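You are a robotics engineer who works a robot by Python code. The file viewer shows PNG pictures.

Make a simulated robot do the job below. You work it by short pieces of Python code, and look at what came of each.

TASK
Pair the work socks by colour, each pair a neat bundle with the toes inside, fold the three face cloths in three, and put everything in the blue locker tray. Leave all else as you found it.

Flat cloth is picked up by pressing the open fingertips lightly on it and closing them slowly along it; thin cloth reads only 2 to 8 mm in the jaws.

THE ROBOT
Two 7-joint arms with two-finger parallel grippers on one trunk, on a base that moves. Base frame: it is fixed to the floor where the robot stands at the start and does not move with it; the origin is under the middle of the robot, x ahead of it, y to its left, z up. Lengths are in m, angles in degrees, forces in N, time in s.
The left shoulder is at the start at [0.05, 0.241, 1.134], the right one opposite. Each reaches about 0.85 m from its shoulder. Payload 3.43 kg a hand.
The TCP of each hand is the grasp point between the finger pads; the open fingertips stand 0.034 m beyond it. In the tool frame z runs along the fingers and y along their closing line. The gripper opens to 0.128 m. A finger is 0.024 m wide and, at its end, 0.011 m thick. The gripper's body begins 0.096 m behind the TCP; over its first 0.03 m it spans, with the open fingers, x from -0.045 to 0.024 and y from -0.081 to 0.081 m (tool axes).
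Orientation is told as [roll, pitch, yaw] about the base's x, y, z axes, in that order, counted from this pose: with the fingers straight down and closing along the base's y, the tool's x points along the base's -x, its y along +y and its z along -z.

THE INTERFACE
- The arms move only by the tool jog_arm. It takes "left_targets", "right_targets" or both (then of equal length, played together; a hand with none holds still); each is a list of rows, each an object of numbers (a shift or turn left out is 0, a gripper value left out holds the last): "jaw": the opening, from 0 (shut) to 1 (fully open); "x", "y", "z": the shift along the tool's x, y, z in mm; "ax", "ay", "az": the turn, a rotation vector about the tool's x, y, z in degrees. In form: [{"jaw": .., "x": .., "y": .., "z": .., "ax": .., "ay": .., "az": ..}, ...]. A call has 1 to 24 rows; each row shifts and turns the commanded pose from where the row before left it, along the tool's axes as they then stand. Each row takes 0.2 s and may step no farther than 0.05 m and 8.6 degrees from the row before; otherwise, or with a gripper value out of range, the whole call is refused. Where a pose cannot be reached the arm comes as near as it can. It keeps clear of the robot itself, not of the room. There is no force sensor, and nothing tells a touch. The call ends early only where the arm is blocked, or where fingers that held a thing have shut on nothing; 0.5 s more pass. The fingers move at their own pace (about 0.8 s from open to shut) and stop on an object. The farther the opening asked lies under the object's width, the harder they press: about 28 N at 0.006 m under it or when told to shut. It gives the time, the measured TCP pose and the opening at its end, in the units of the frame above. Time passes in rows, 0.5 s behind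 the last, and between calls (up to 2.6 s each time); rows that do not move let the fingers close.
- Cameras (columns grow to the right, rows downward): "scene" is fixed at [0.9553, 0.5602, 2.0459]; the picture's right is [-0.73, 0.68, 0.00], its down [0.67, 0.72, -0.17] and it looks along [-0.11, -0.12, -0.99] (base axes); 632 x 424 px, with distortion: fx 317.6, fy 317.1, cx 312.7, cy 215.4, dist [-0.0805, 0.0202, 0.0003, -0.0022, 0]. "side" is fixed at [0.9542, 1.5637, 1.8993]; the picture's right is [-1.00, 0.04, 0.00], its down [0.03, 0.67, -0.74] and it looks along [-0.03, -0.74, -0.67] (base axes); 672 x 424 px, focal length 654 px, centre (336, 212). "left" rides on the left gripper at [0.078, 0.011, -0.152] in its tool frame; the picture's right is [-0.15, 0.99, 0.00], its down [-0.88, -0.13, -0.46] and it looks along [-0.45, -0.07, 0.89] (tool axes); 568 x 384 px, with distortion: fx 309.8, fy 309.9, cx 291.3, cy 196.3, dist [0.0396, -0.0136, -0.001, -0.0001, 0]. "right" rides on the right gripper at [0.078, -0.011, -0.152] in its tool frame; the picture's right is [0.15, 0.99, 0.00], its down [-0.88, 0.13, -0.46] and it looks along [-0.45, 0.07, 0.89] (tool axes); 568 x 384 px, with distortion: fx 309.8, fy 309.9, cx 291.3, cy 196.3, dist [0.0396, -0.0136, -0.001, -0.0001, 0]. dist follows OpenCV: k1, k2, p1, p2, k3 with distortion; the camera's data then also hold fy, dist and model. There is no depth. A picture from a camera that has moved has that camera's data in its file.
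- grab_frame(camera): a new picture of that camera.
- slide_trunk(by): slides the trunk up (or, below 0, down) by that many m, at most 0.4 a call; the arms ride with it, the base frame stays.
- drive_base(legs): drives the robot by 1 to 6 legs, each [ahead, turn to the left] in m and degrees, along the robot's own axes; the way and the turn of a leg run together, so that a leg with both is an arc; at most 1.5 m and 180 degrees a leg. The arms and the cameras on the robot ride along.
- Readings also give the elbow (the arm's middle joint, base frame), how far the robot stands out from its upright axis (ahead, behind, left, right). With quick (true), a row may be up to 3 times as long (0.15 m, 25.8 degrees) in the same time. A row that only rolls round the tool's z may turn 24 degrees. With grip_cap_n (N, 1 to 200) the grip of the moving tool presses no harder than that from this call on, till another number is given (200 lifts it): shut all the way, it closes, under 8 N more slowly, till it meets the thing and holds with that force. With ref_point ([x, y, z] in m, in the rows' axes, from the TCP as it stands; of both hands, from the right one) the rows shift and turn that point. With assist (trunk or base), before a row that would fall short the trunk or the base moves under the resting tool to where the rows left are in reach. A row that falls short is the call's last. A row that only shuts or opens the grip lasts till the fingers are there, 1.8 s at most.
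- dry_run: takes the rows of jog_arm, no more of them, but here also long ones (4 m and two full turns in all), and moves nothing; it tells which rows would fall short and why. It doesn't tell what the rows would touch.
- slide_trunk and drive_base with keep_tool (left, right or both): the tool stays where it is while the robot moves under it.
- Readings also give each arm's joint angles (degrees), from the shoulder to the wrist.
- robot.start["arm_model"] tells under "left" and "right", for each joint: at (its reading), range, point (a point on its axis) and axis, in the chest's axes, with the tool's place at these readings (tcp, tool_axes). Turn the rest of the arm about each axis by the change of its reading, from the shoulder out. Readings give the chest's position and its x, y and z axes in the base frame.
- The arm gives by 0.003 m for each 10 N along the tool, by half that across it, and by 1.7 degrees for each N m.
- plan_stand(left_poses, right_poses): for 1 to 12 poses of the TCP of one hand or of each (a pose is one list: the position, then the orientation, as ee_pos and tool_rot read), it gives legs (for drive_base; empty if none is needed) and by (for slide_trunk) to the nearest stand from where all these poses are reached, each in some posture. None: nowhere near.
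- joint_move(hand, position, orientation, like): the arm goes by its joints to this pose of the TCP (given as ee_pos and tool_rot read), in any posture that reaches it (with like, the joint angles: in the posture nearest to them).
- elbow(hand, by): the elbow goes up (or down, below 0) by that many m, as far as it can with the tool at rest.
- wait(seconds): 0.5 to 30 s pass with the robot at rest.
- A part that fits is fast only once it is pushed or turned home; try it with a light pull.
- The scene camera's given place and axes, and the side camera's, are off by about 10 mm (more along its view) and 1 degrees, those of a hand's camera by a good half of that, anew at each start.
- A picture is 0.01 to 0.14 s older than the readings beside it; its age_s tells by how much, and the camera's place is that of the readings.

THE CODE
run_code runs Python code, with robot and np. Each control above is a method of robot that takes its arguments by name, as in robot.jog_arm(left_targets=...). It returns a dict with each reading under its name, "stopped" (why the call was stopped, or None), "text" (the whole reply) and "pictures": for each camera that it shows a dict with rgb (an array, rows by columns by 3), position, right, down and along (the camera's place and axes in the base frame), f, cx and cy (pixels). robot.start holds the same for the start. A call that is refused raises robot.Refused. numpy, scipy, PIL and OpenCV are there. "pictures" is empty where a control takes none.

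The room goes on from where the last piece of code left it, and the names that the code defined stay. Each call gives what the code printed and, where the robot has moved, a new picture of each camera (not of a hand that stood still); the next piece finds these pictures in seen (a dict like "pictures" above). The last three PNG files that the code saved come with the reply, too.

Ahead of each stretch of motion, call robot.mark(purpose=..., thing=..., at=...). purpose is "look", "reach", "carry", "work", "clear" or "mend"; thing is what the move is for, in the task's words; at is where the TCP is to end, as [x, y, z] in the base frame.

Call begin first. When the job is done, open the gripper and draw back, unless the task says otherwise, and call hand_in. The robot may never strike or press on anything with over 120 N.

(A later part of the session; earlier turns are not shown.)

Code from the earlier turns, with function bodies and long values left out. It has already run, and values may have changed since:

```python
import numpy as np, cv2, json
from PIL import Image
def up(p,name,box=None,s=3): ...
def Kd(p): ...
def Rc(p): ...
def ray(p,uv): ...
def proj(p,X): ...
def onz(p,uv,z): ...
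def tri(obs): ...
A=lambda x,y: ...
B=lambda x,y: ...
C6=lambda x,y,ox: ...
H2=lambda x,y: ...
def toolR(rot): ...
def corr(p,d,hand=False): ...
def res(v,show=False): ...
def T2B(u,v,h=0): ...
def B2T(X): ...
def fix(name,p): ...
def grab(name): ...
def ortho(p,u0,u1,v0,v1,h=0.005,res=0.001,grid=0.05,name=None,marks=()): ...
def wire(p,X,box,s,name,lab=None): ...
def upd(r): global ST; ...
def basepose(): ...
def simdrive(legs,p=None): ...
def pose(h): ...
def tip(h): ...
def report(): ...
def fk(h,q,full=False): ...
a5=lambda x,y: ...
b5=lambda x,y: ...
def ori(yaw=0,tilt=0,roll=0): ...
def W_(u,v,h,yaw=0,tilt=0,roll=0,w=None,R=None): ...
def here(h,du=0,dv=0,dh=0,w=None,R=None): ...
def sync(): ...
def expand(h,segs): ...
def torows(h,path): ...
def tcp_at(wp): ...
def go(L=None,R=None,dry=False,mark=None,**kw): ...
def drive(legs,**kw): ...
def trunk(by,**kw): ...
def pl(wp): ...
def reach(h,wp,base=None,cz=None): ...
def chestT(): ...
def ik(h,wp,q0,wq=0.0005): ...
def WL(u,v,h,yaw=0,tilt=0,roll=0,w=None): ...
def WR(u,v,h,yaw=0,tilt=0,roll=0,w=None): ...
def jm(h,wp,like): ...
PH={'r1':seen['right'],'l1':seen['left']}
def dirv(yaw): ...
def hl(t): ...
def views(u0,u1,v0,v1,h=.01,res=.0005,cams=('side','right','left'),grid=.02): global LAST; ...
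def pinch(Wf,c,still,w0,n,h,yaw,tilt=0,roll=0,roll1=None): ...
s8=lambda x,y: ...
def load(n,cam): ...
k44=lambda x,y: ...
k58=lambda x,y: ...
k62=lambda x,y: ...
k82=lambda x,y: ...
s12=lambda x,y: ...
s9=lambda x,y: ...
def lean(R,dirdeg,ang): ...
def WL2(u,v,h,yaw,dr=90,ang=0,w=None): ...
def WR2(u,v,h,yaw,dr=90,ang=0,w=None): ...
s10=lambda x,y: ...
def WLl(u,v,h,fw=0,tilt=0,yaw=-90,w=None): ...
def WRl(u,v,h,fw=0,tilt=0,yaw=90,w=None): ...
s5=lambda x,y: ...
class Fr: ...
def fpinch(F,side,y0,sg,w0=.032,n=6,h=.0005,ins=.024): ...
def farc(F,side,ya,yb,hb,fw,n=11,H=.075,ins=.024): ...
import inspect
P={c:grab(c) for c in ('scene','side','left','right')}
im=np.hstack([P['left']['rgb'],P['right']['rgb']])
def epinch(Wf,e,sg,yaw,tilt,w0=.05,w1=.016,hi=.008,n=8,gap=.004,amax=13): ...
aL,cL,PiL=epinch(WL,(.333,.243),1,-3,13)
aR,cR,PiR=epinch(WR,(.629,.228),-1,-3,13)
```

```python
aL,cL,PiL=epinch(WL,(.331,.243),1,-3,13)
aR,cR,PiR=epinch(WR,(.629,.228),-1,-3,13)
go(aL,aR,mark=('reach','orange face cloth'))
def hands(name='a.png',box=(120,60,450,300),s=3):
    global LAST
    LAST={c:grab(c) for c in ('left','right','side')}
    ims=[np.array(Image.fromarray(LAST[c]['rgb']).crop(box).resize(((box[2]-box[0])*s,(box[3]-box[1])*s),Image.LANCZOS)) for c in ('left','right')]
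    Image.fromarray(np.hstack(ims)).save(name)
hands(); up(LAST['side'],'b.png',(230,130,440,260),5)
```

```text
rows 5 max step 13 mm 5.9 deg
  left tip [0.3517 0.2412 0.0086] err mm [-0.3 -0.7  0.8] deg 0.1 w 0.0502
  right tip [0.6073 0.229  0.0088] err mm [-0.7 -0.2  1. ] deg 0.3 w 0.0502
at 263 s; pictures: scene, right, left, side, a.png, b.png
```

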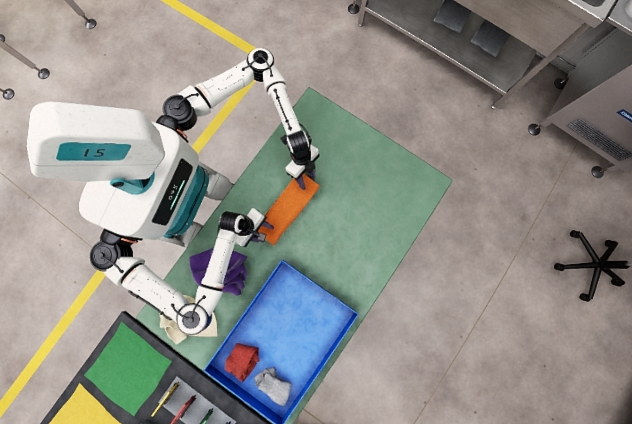

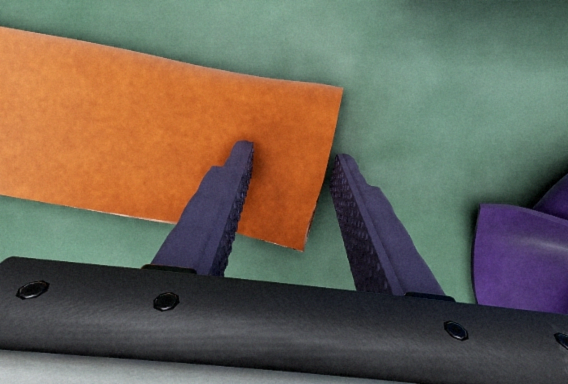

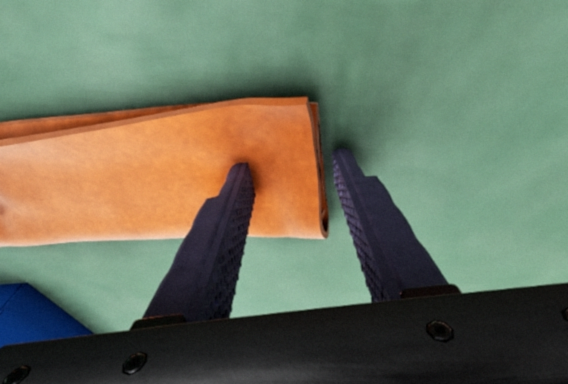

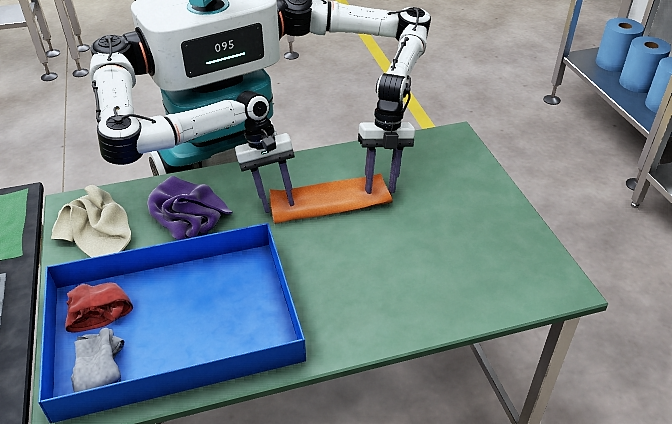

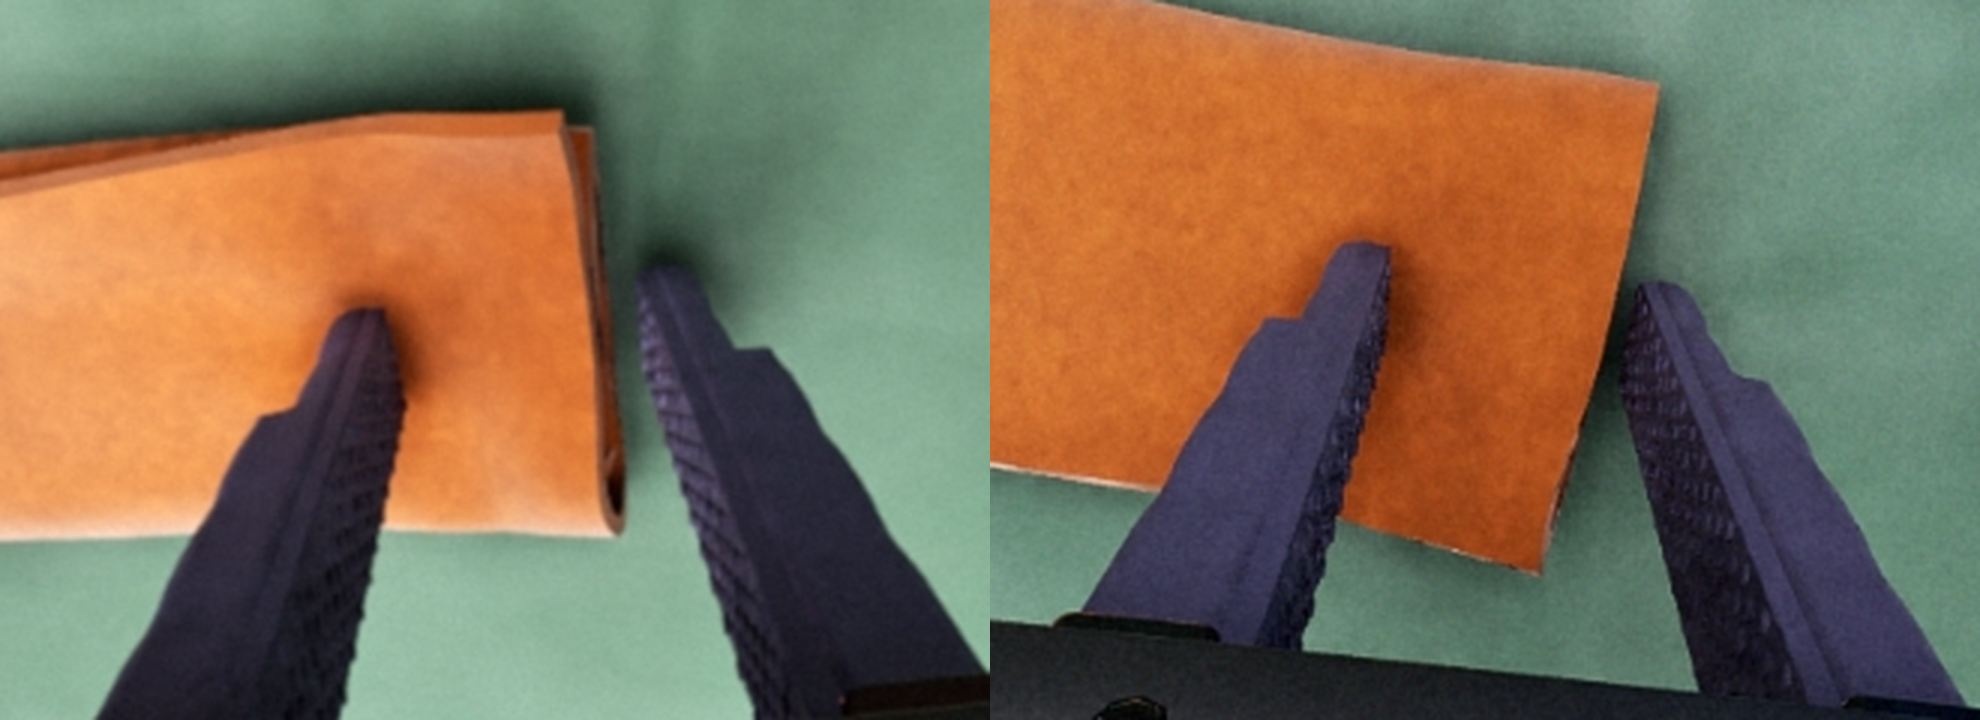

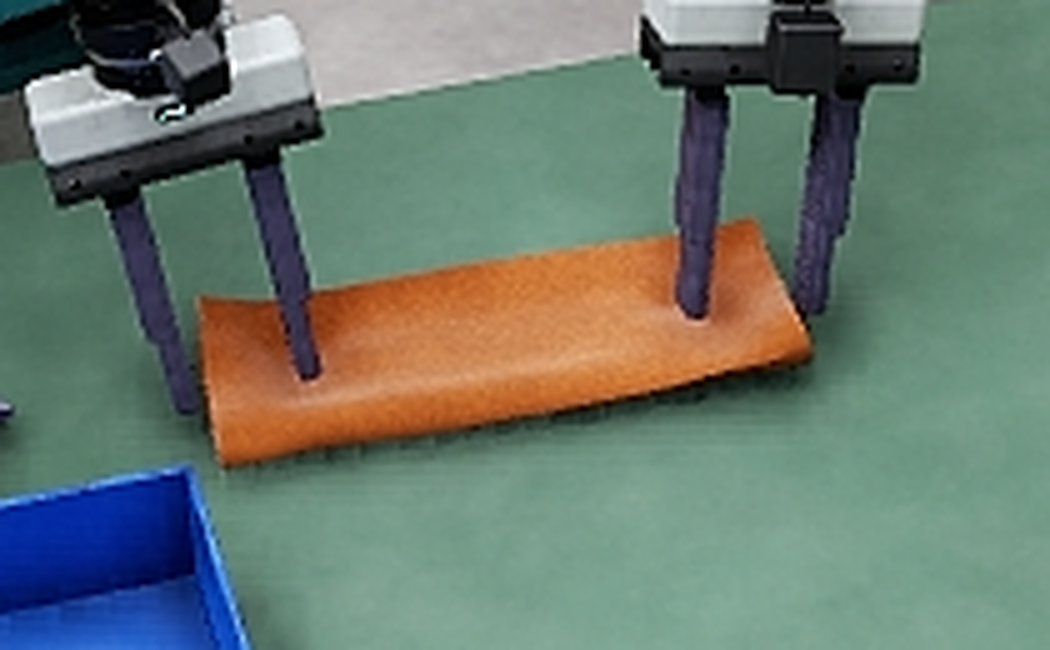

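```python
go(cL,cR,mark=('reach','orange face cloth'))
hands(); up(LAST['side'],'b.png',(230,130,440,260),5)
```

```text
rows 10 max step 3 mm 1.9 deg
  left tip [0.3679 0.24   0.0104] err mm [-1.2 -1.3  3. ] deg 0.5 w 0.0093
  right tip [0.5916 0.2296 0.0091] err mm [ 0.8 -0.3  1.8] deg 0.4 w 0.0138
at 266 s; pictures: scene, right, left, side, a.png, b.png
```

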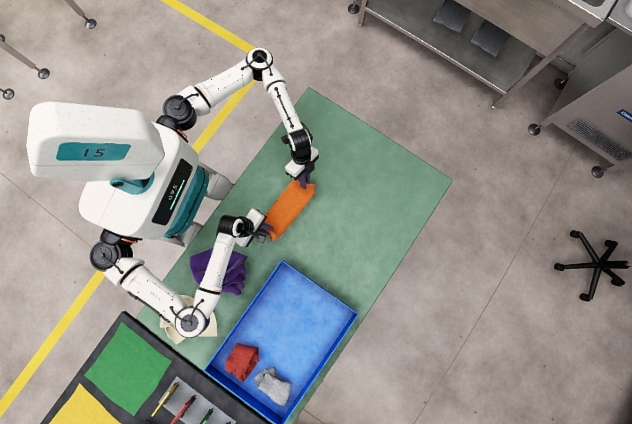

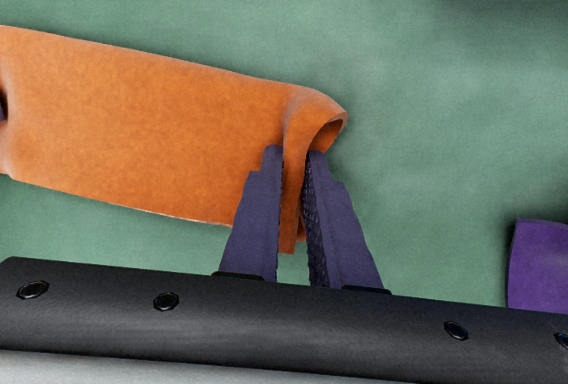

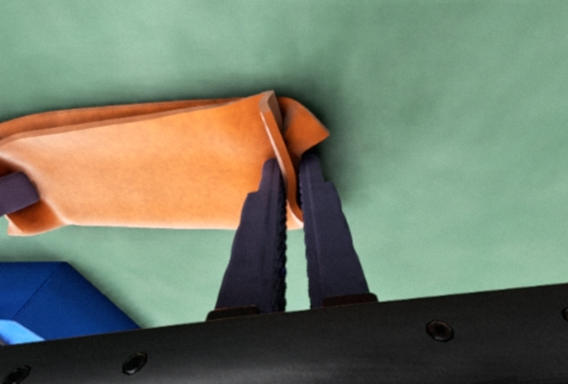

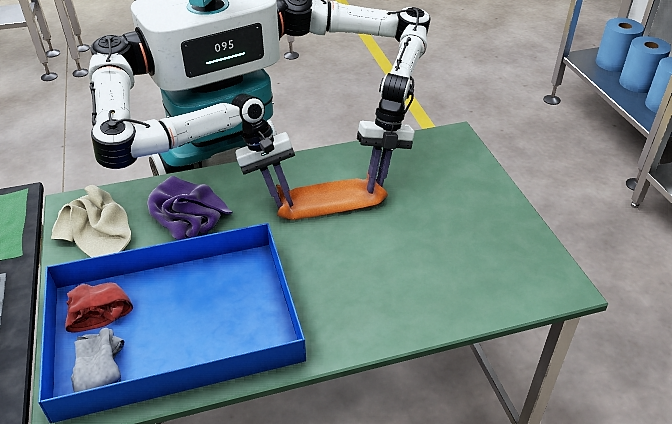

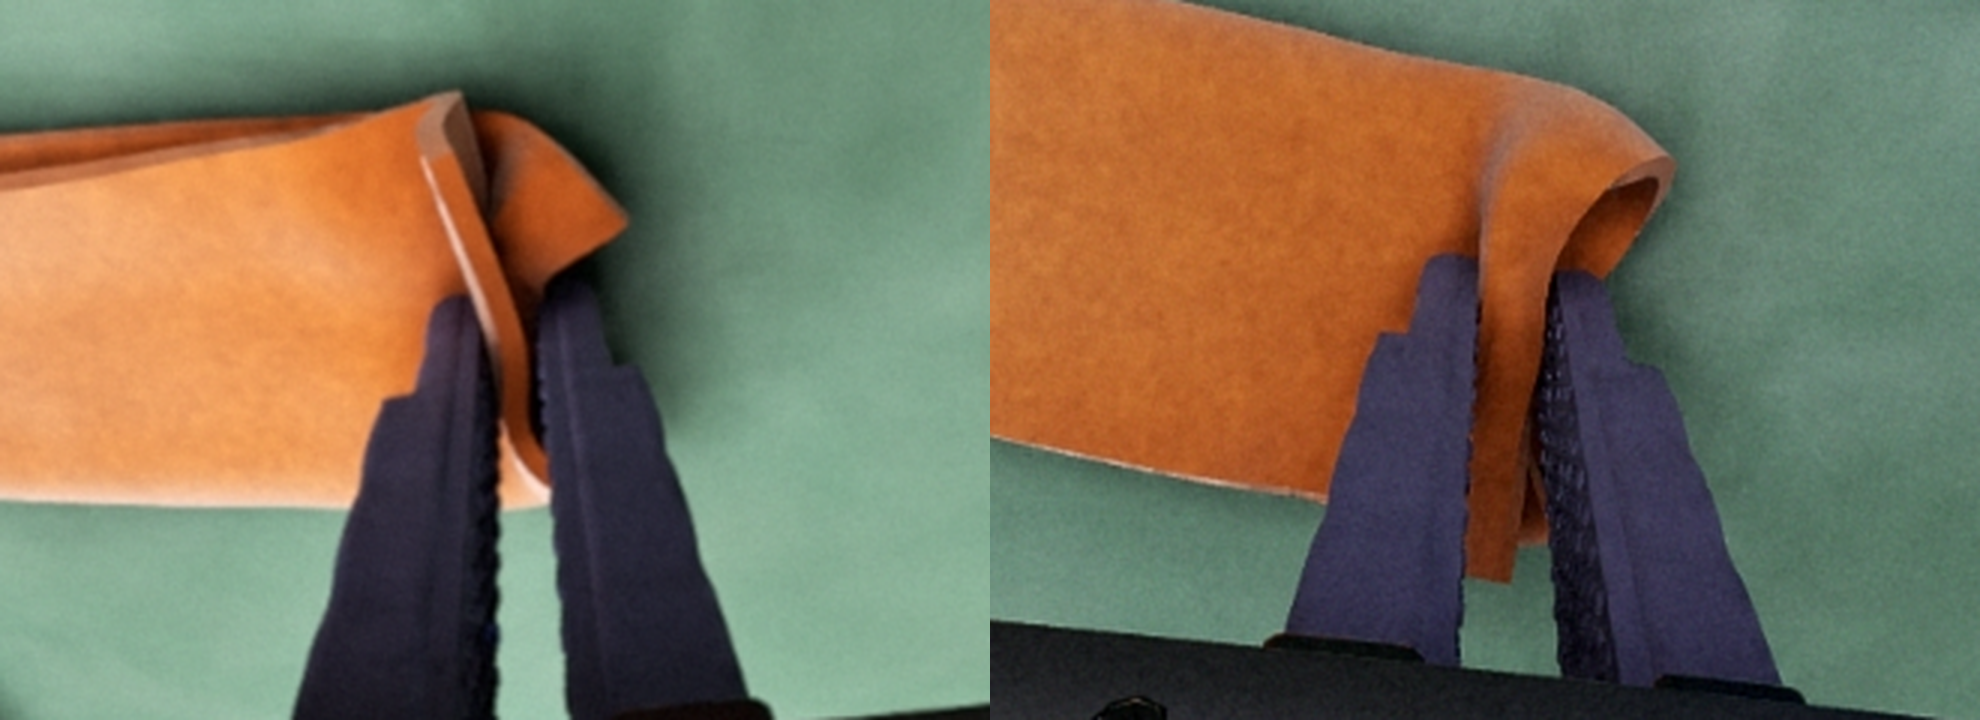

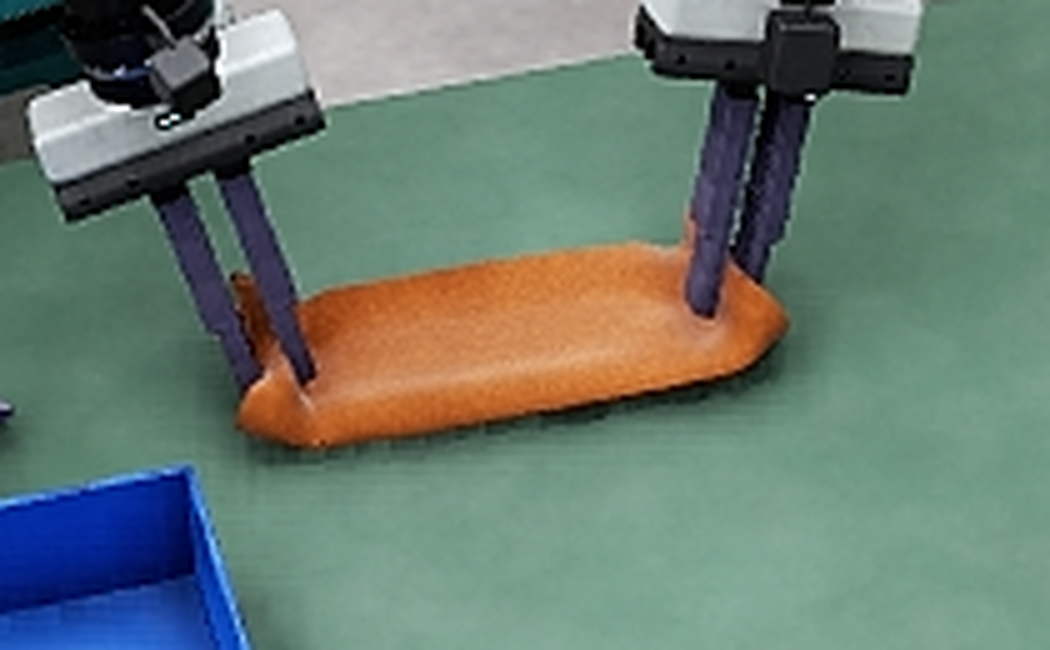

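```python
for hd in (90,88,86,84,82):
    print(hd,[(t,reach('left',WL(.706,.613,.014,0,t,-13),(.701,-.162,hd)),reach('right',WR(.926,.613,.014,0,t,13),(.701,-.162,hd))) for t in (32,36,40)])
print(basepose())
```

```text
90 [(32, 0.619, 0.592), (36, 0.606, 0.579), (40, 0.594, 0.566)]
88 [(32, 0.61, 0.6), (36, 0.597, 0.587), (40, 0.586, 0.574)]
86 [(32, 0.602, 0.609), (36, 0.589, 0.595), (40, 0.577, 0.583)]
84 [(32, 0.593, 0.617), (36, 0.58, 0.603), (40, 0.569, 0.591)]
82 [(32, 0.585, 0.626), (36, 0.572, 0.612), (40, 0.56, 0.599)]
[  0.7014  -0.1624 103.3782]
at 266 s; pictures: none, as the robot has not moved
```

```python
go([(WL(.369,.245,.06,-3,15,-13),4)],[(WR(.591,.234,.06,-3,15,13),4)],mark=('carry','orange face cloth'))
hands(); up(LAST['side'],'b.png',(230,110,440,240),5)
```

```text
rows 4 max step 13 mm 0.5 deg
  left tip [0.3686 0.244  0.0601] err mm [-0.4 -0.9  0.1] deg 0.3 w 0.008
  right tip [0.5913 0.2334 0.0589] err mm [ 0.4 -0.4 -1.1] deg 0.3 w 0.0134
at 268 s; pictures: scene, right, left, side, a.png, b.png
```

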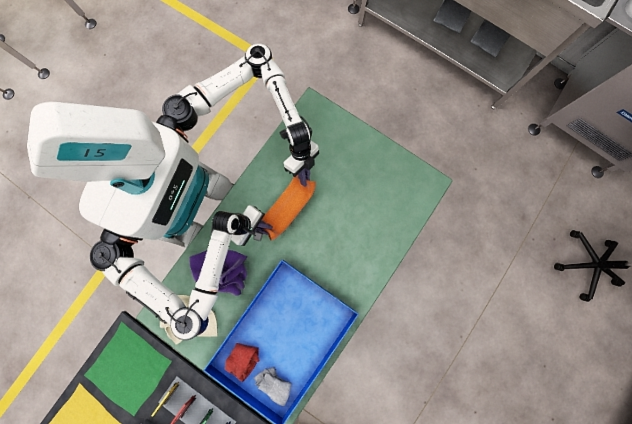

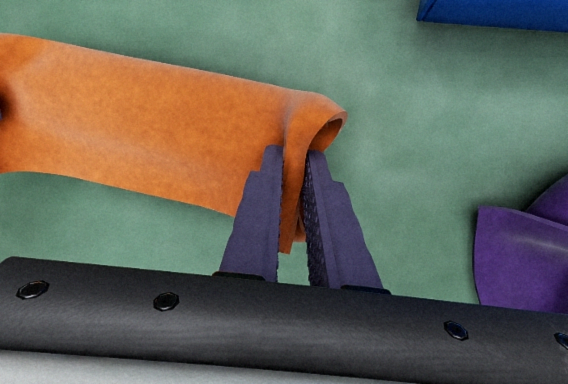

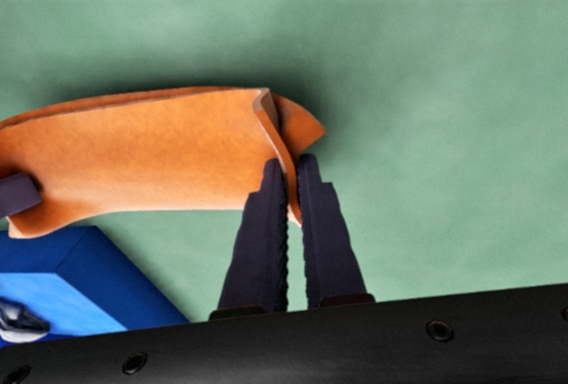

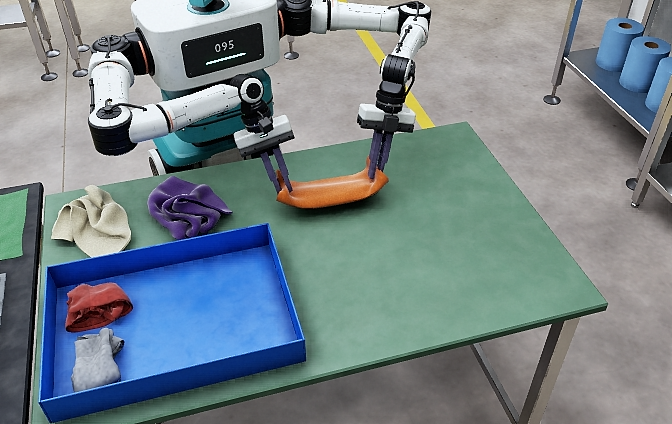

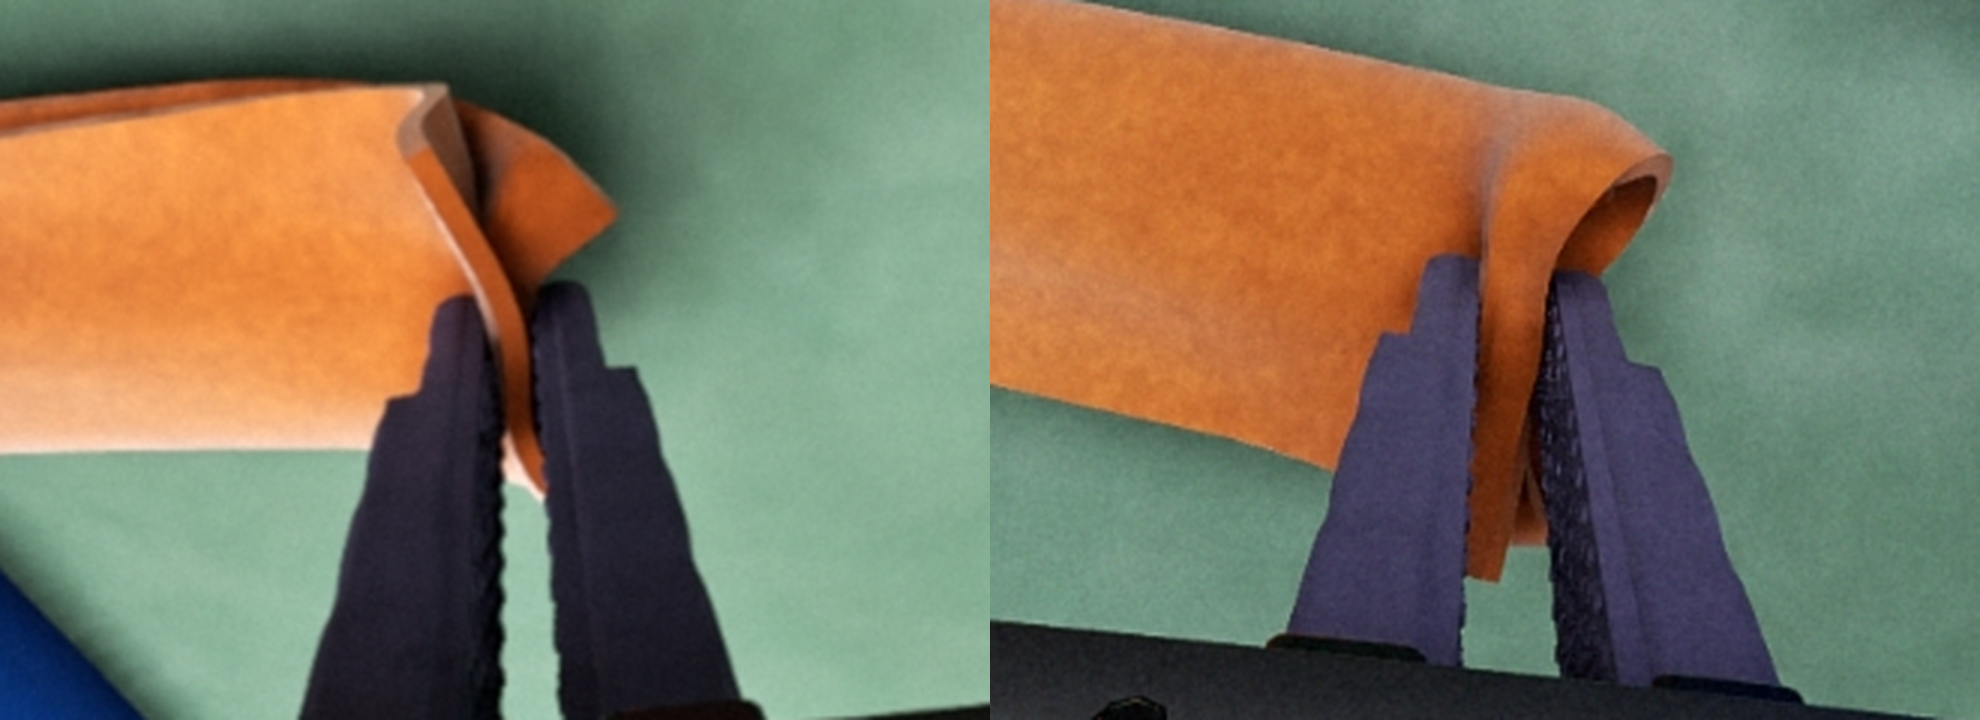

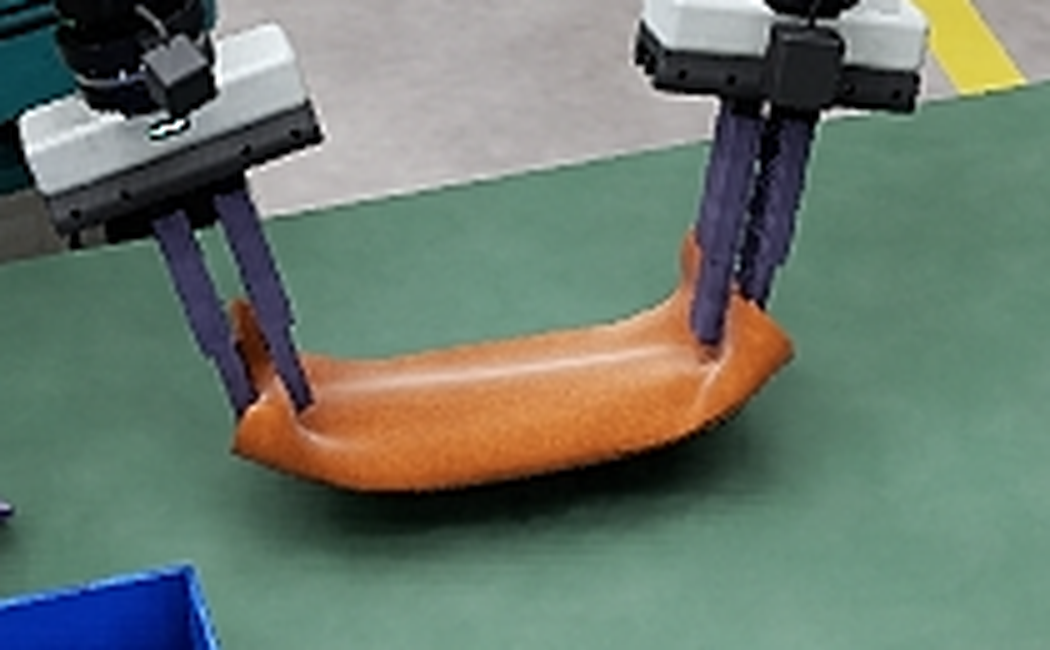

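```python
def two(u,v,h,yaw,tilt,sep=.222,roll=13,w=None):
    d=dirv(yaw)*sep/2
    return WL(u-d[0],v-d[1],h,yaw,tilt,-roll,w), WR(u+d[0],v+d[1],h,yaw,tilt,roll,w)
a,b=two(.51,.36,.155,7,24,sep=.224)
r=go([(a,6)],[(b,6)],dry=True)
if 'every row' in r['text']:
    go([(a,6)],[(b,6)],mark=('carry','orange face cloth'))
    robot.mark(purpose='carry',thing='orange face cloth',at=[float(x) for x in T2B(.77,.385,.19)])
    drive([[0,-16.4]])
    hands()
```

```text
rows 6 max step 28 mm 2.2 deg
every row is in reach
rows 6 max step 28 mm 2.2 deg
  left tip [0.3983 0.3455 0.155 ] err mm [-0.7 -1.  -0.1] deg 0.3 w 0.008
  right tip [0.6212 0.3729 0.1542] err mm [ 0.1 -0.8 -0.8] deg 0.3 w 0.0134
[]
t 271.5 base [ 0.702 -0.163 86.978] chest z 1.1329 out [0.58, 0.28, 0.53, 0.43]
left tip [0.5523 0.4103 0.1546] z [ 0.28  0.35 -0.89] y [-0.95  0.25 -0.2 ] w 0.0077 q [91.1, 49.5, -76.5, 100.2, 86.3, -77.9, 41.9] elb [0.25 0.13 0.32]
right tip [0.774  0.3745 0.1534] z [-0.16  0.43 -0.89] y [ 0.98 -0.07 -0.21] w 0.0134 q [99.0, 29.3, -86.1, 102.9, -101.5, 79.2, 79.1] elb [1.09 0.15 0.36]
at 272 s; pictures: scene, right, left, side, a.png
```

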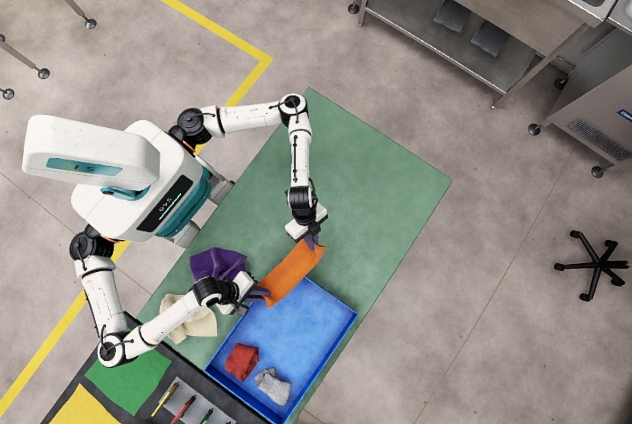

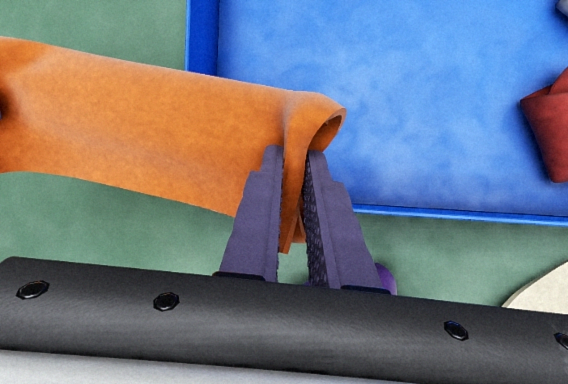

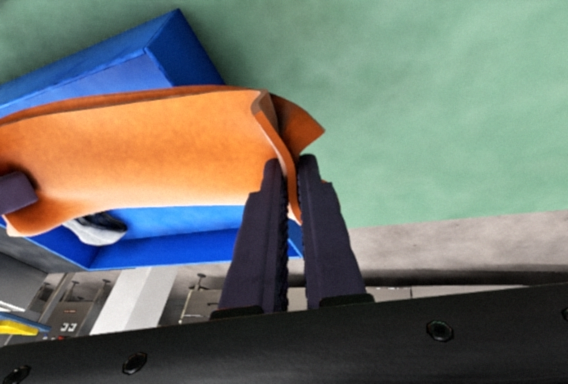

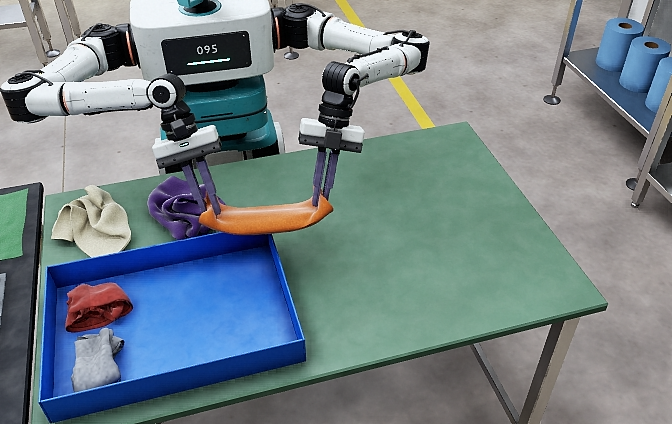

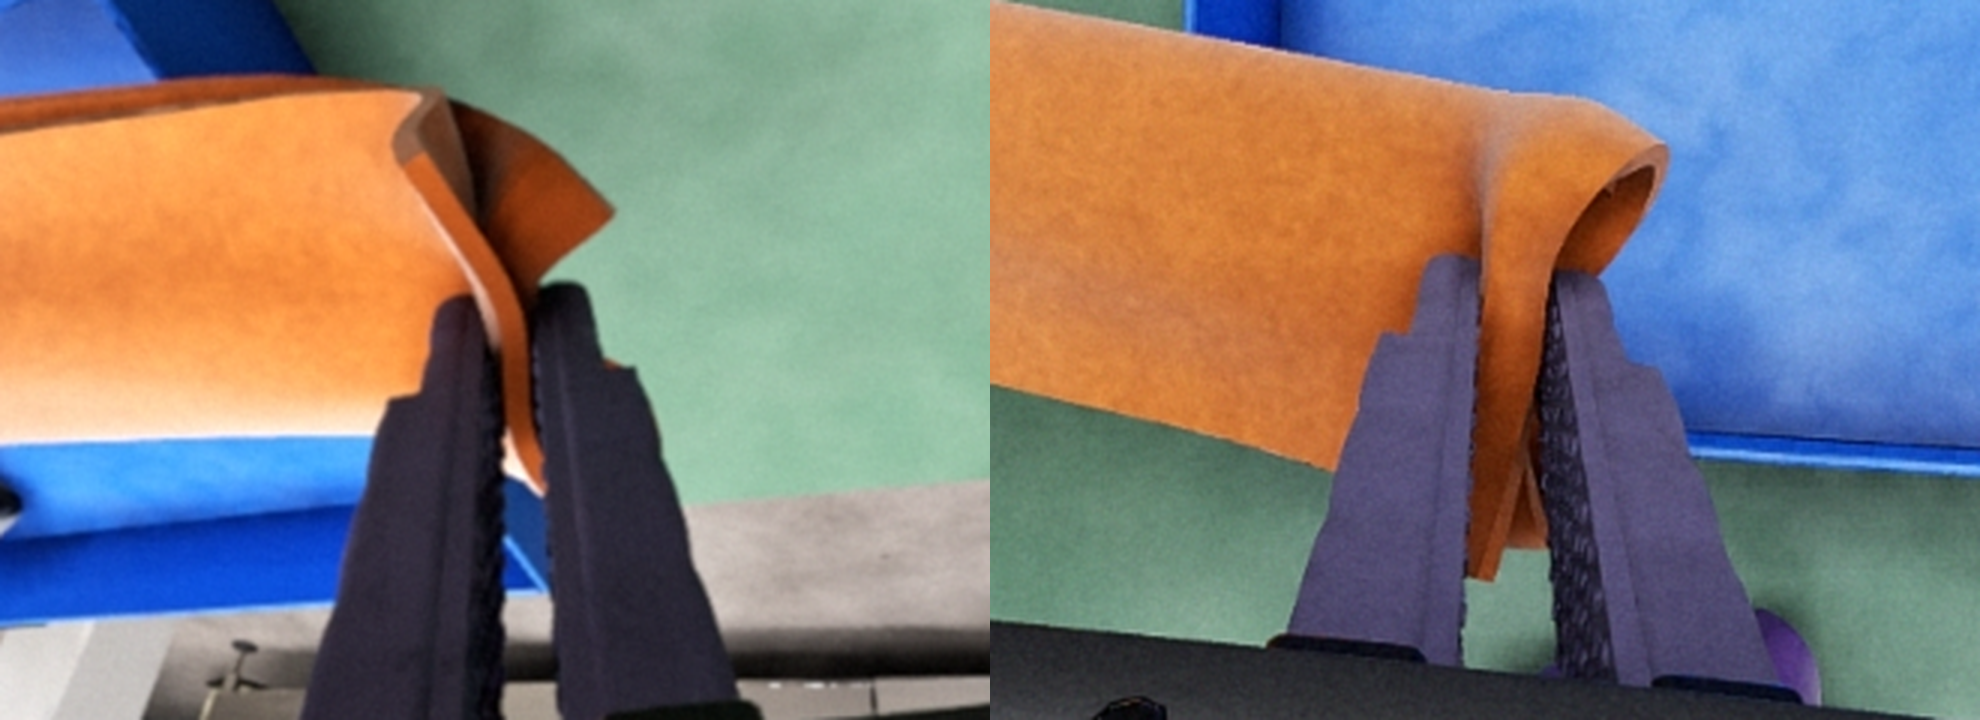

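```python
a1,b1=two(.819,.585,.12,0,35,sep=.224,roll=12)
a2,b2=two(.819,.612,.02,0,38,sep=.224,roll=12)
L=[(a1,8,[(.67,.52,.165)]),(a2,5)]; R=[(b1,8,[(.894,.50,.165)]),(b2,5)]
r=go(L,R,dry=True)
if 'every row' in r['text']:
    go(L,R,mark=('carry','orange face cloth'))
    hands(box=(0,0,568,384),s=2); up(LAST['side'],'b.png',(60,220,330,420),4); report()
```

```text
rows 13 max step 33 mm 1.8 deg
every row is in reach
rows 13 max step 33 mm 1.8 deg
  left tip [0.7073 0.6121 0.023 ] err mm [0.3 0.1 2.9] deg 0.3 w 0.0077
  right tip [0.9309 0.6119 0.0219] err mm [ 0.  -0.1  1.9] deg 0.2 w 0.0134
t 274.9 base [ 0.702 -0.163 86.978] chest z 1.1321 out [0.8, 0.28, 0.31, 0.4]
left tip [0.7073 0.6121 0.023 ] z [ 0.21  0.6  -0.77] y [-0.98  0.13 -0.16] w 0.0077 q [79.6, 4.3, -84.3, 41.0, 62.3, -48.7, 42.2] elb [0.48 0.21 0.26]
right tip [0.9309 0.6119 0.0219] z [-0.21  0.6  -0.77] y [ 0.98  0.13 -0.17] w 0.0134 q [79.3, 22.9, -83.1, 44.2, -97.8, 45.2, 13.5] elb [1.06 0.16 0.26]
at 275 s; pictures: scene, right, left, side, b.png
```

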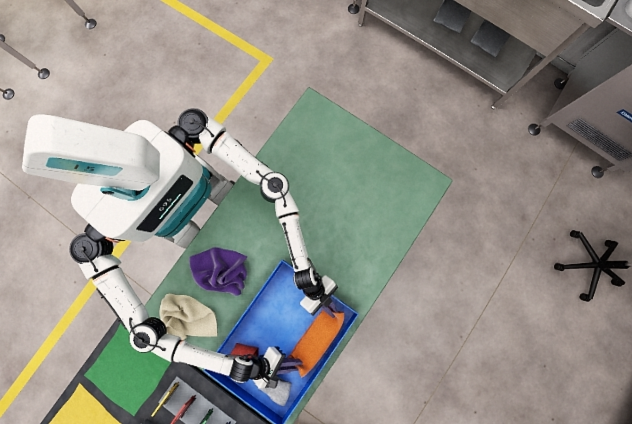

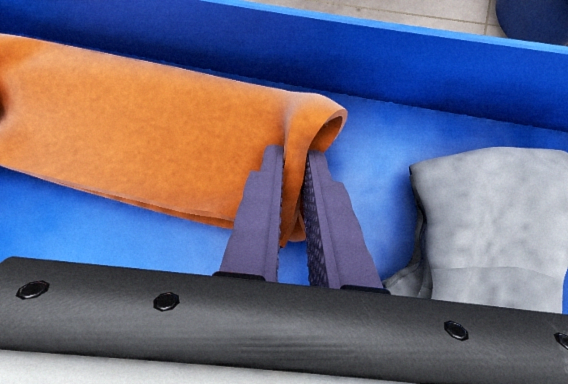

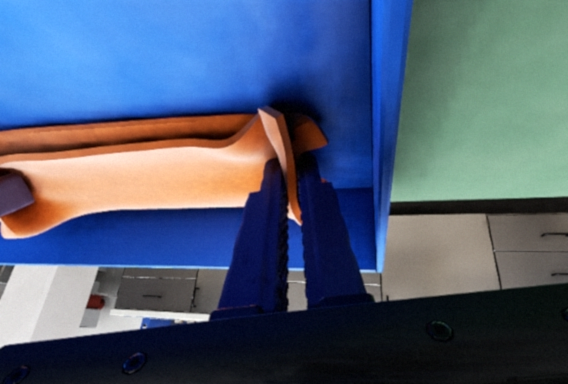

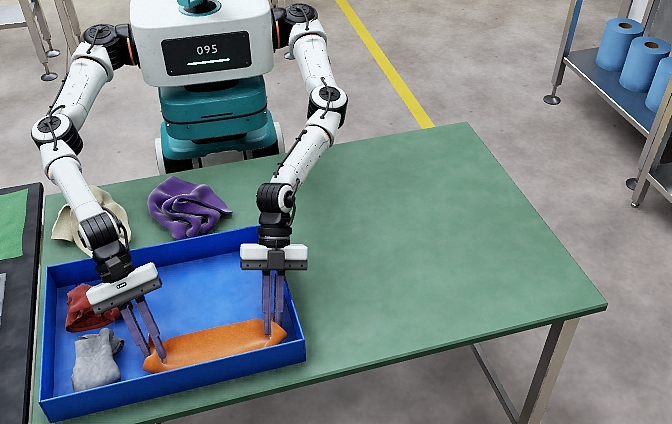

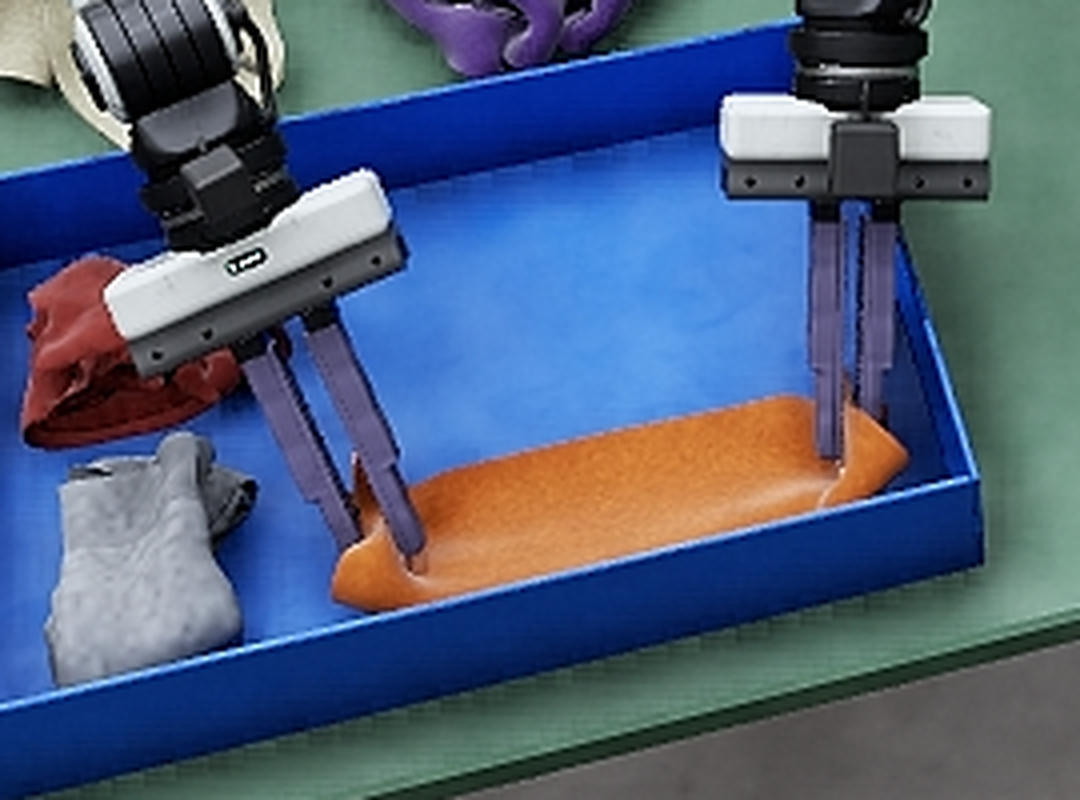

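```python
L=[(WL(.709,.612,.02,0,38,-11,w=.028),4),(None,1),(WL(.708,.600,.06,0,36,-8),3),(WL(.715,.52,.13,0,28,-4,w=.034),4)]
R=[(WR(.935,.612,.02,0,38,12,w=.036),4),(None,1),(WR(.94,.600,.06,0,36,10),3),(WR(.93,.52,.13,0,28,4,w=.034),4)]
r=go(L,R,dry=True)
if 'every row' in r['text']:
    go(L,R,mark=('clear','orange face cloth'))
    views(.64,1.14,.33,.70,h=.02,res=.0006,cams=('side','right','left'))
```

```text
rows 12 max step 27 mm 2.5 deg
every row is in reach
rows 12 max step 27 mm 2.5 deg
  left tip [0.7141 0.5206 0.1299] err mm [-0.9  0.6 -0.1] deg 0.2 w 0.0336
  right tip [0.93 0.52 0.13] err mm [-0.1  0.1  0.1] deg 0.2 w 0.0355
at 278 s; pictures: scene, right, left, side, a.png, b.png, c.png
```

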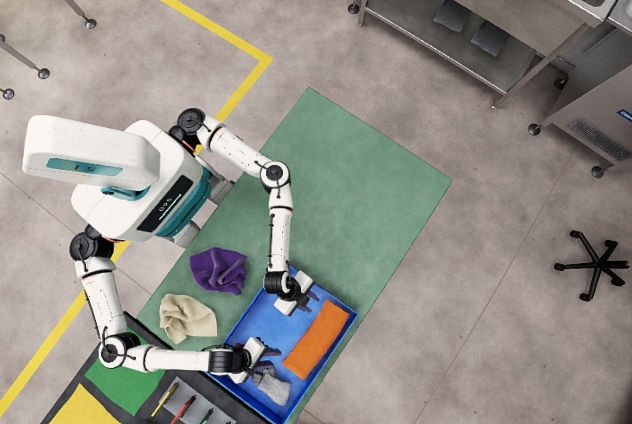

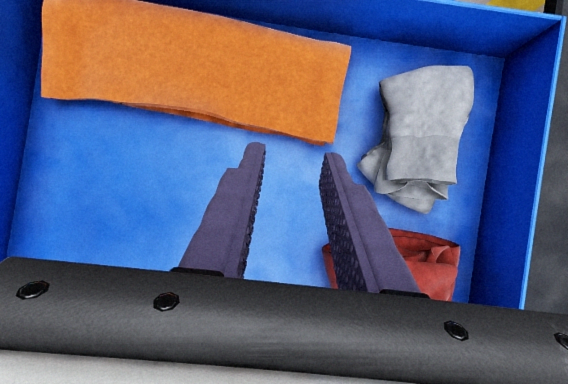

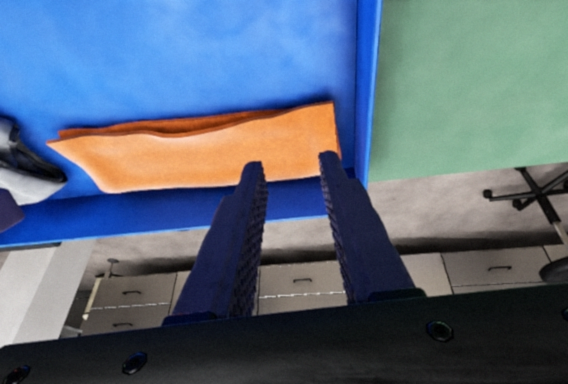

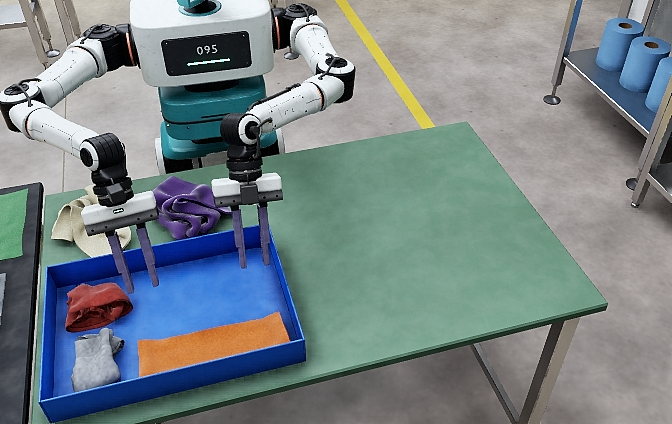

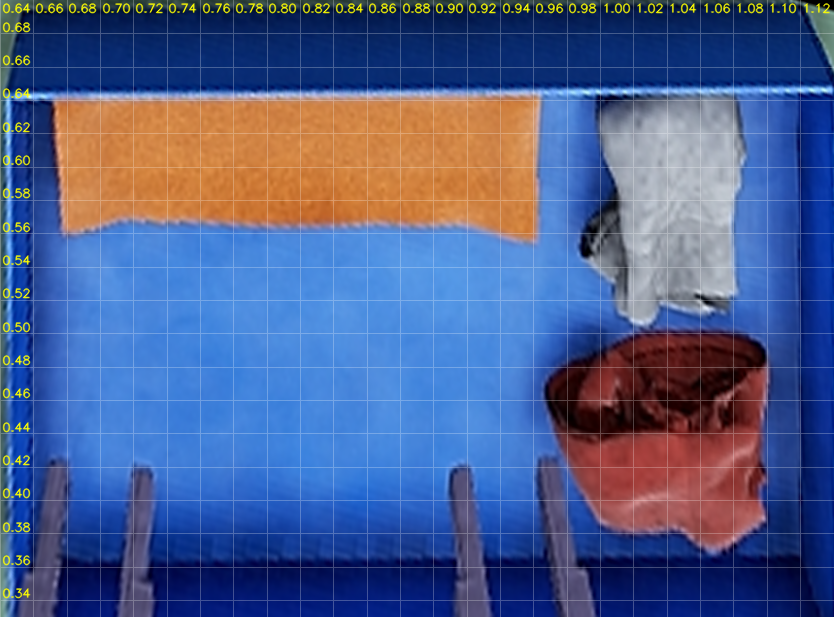

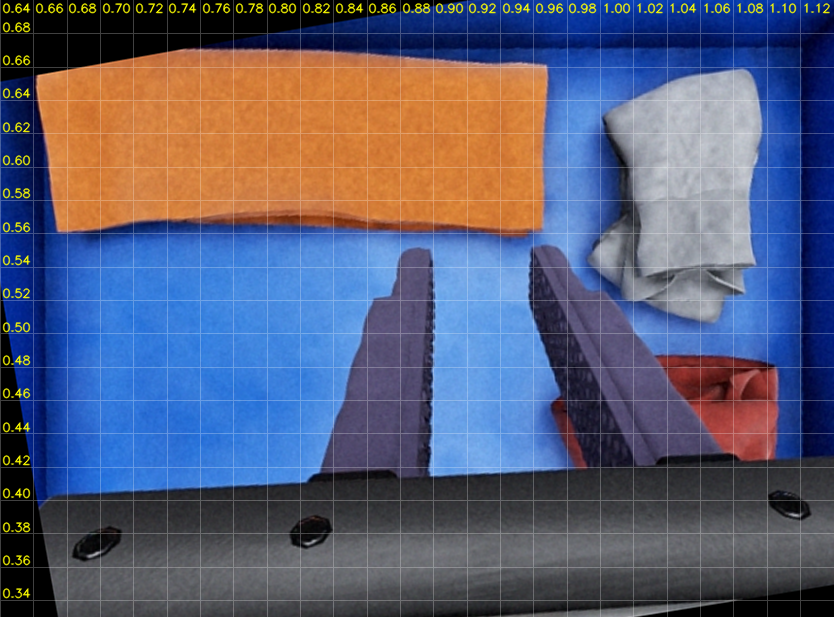

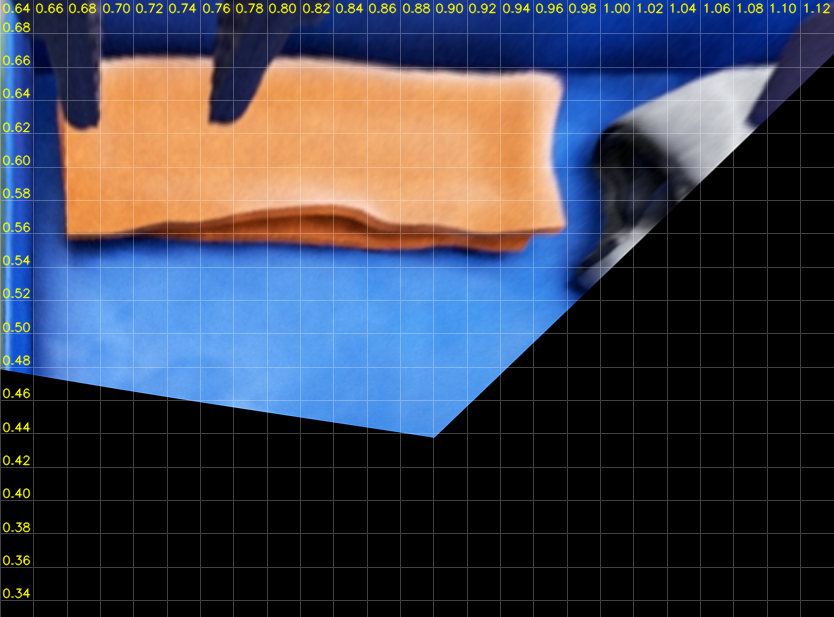

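```python
print(PH.keys())
up(PH['r4'],'a.png',s=2)
ortho(PH['r4'],.66,1.18,0,.34,h=.01,res=.0004,grid=.02,name='b.png')
up(P['side'],'c.png',(40,165,250,265),7)
print(B2T(PH['r4']['position']))
```

```text
dict_keys(['r1', 'l1', 'l2', 'r2', 'l3', 'l4', 'r4', 'l5', 'r5'])
[0.8508 0.3014 0.3586]
at 278 s; pictures: a.png, b.png, c.png
```

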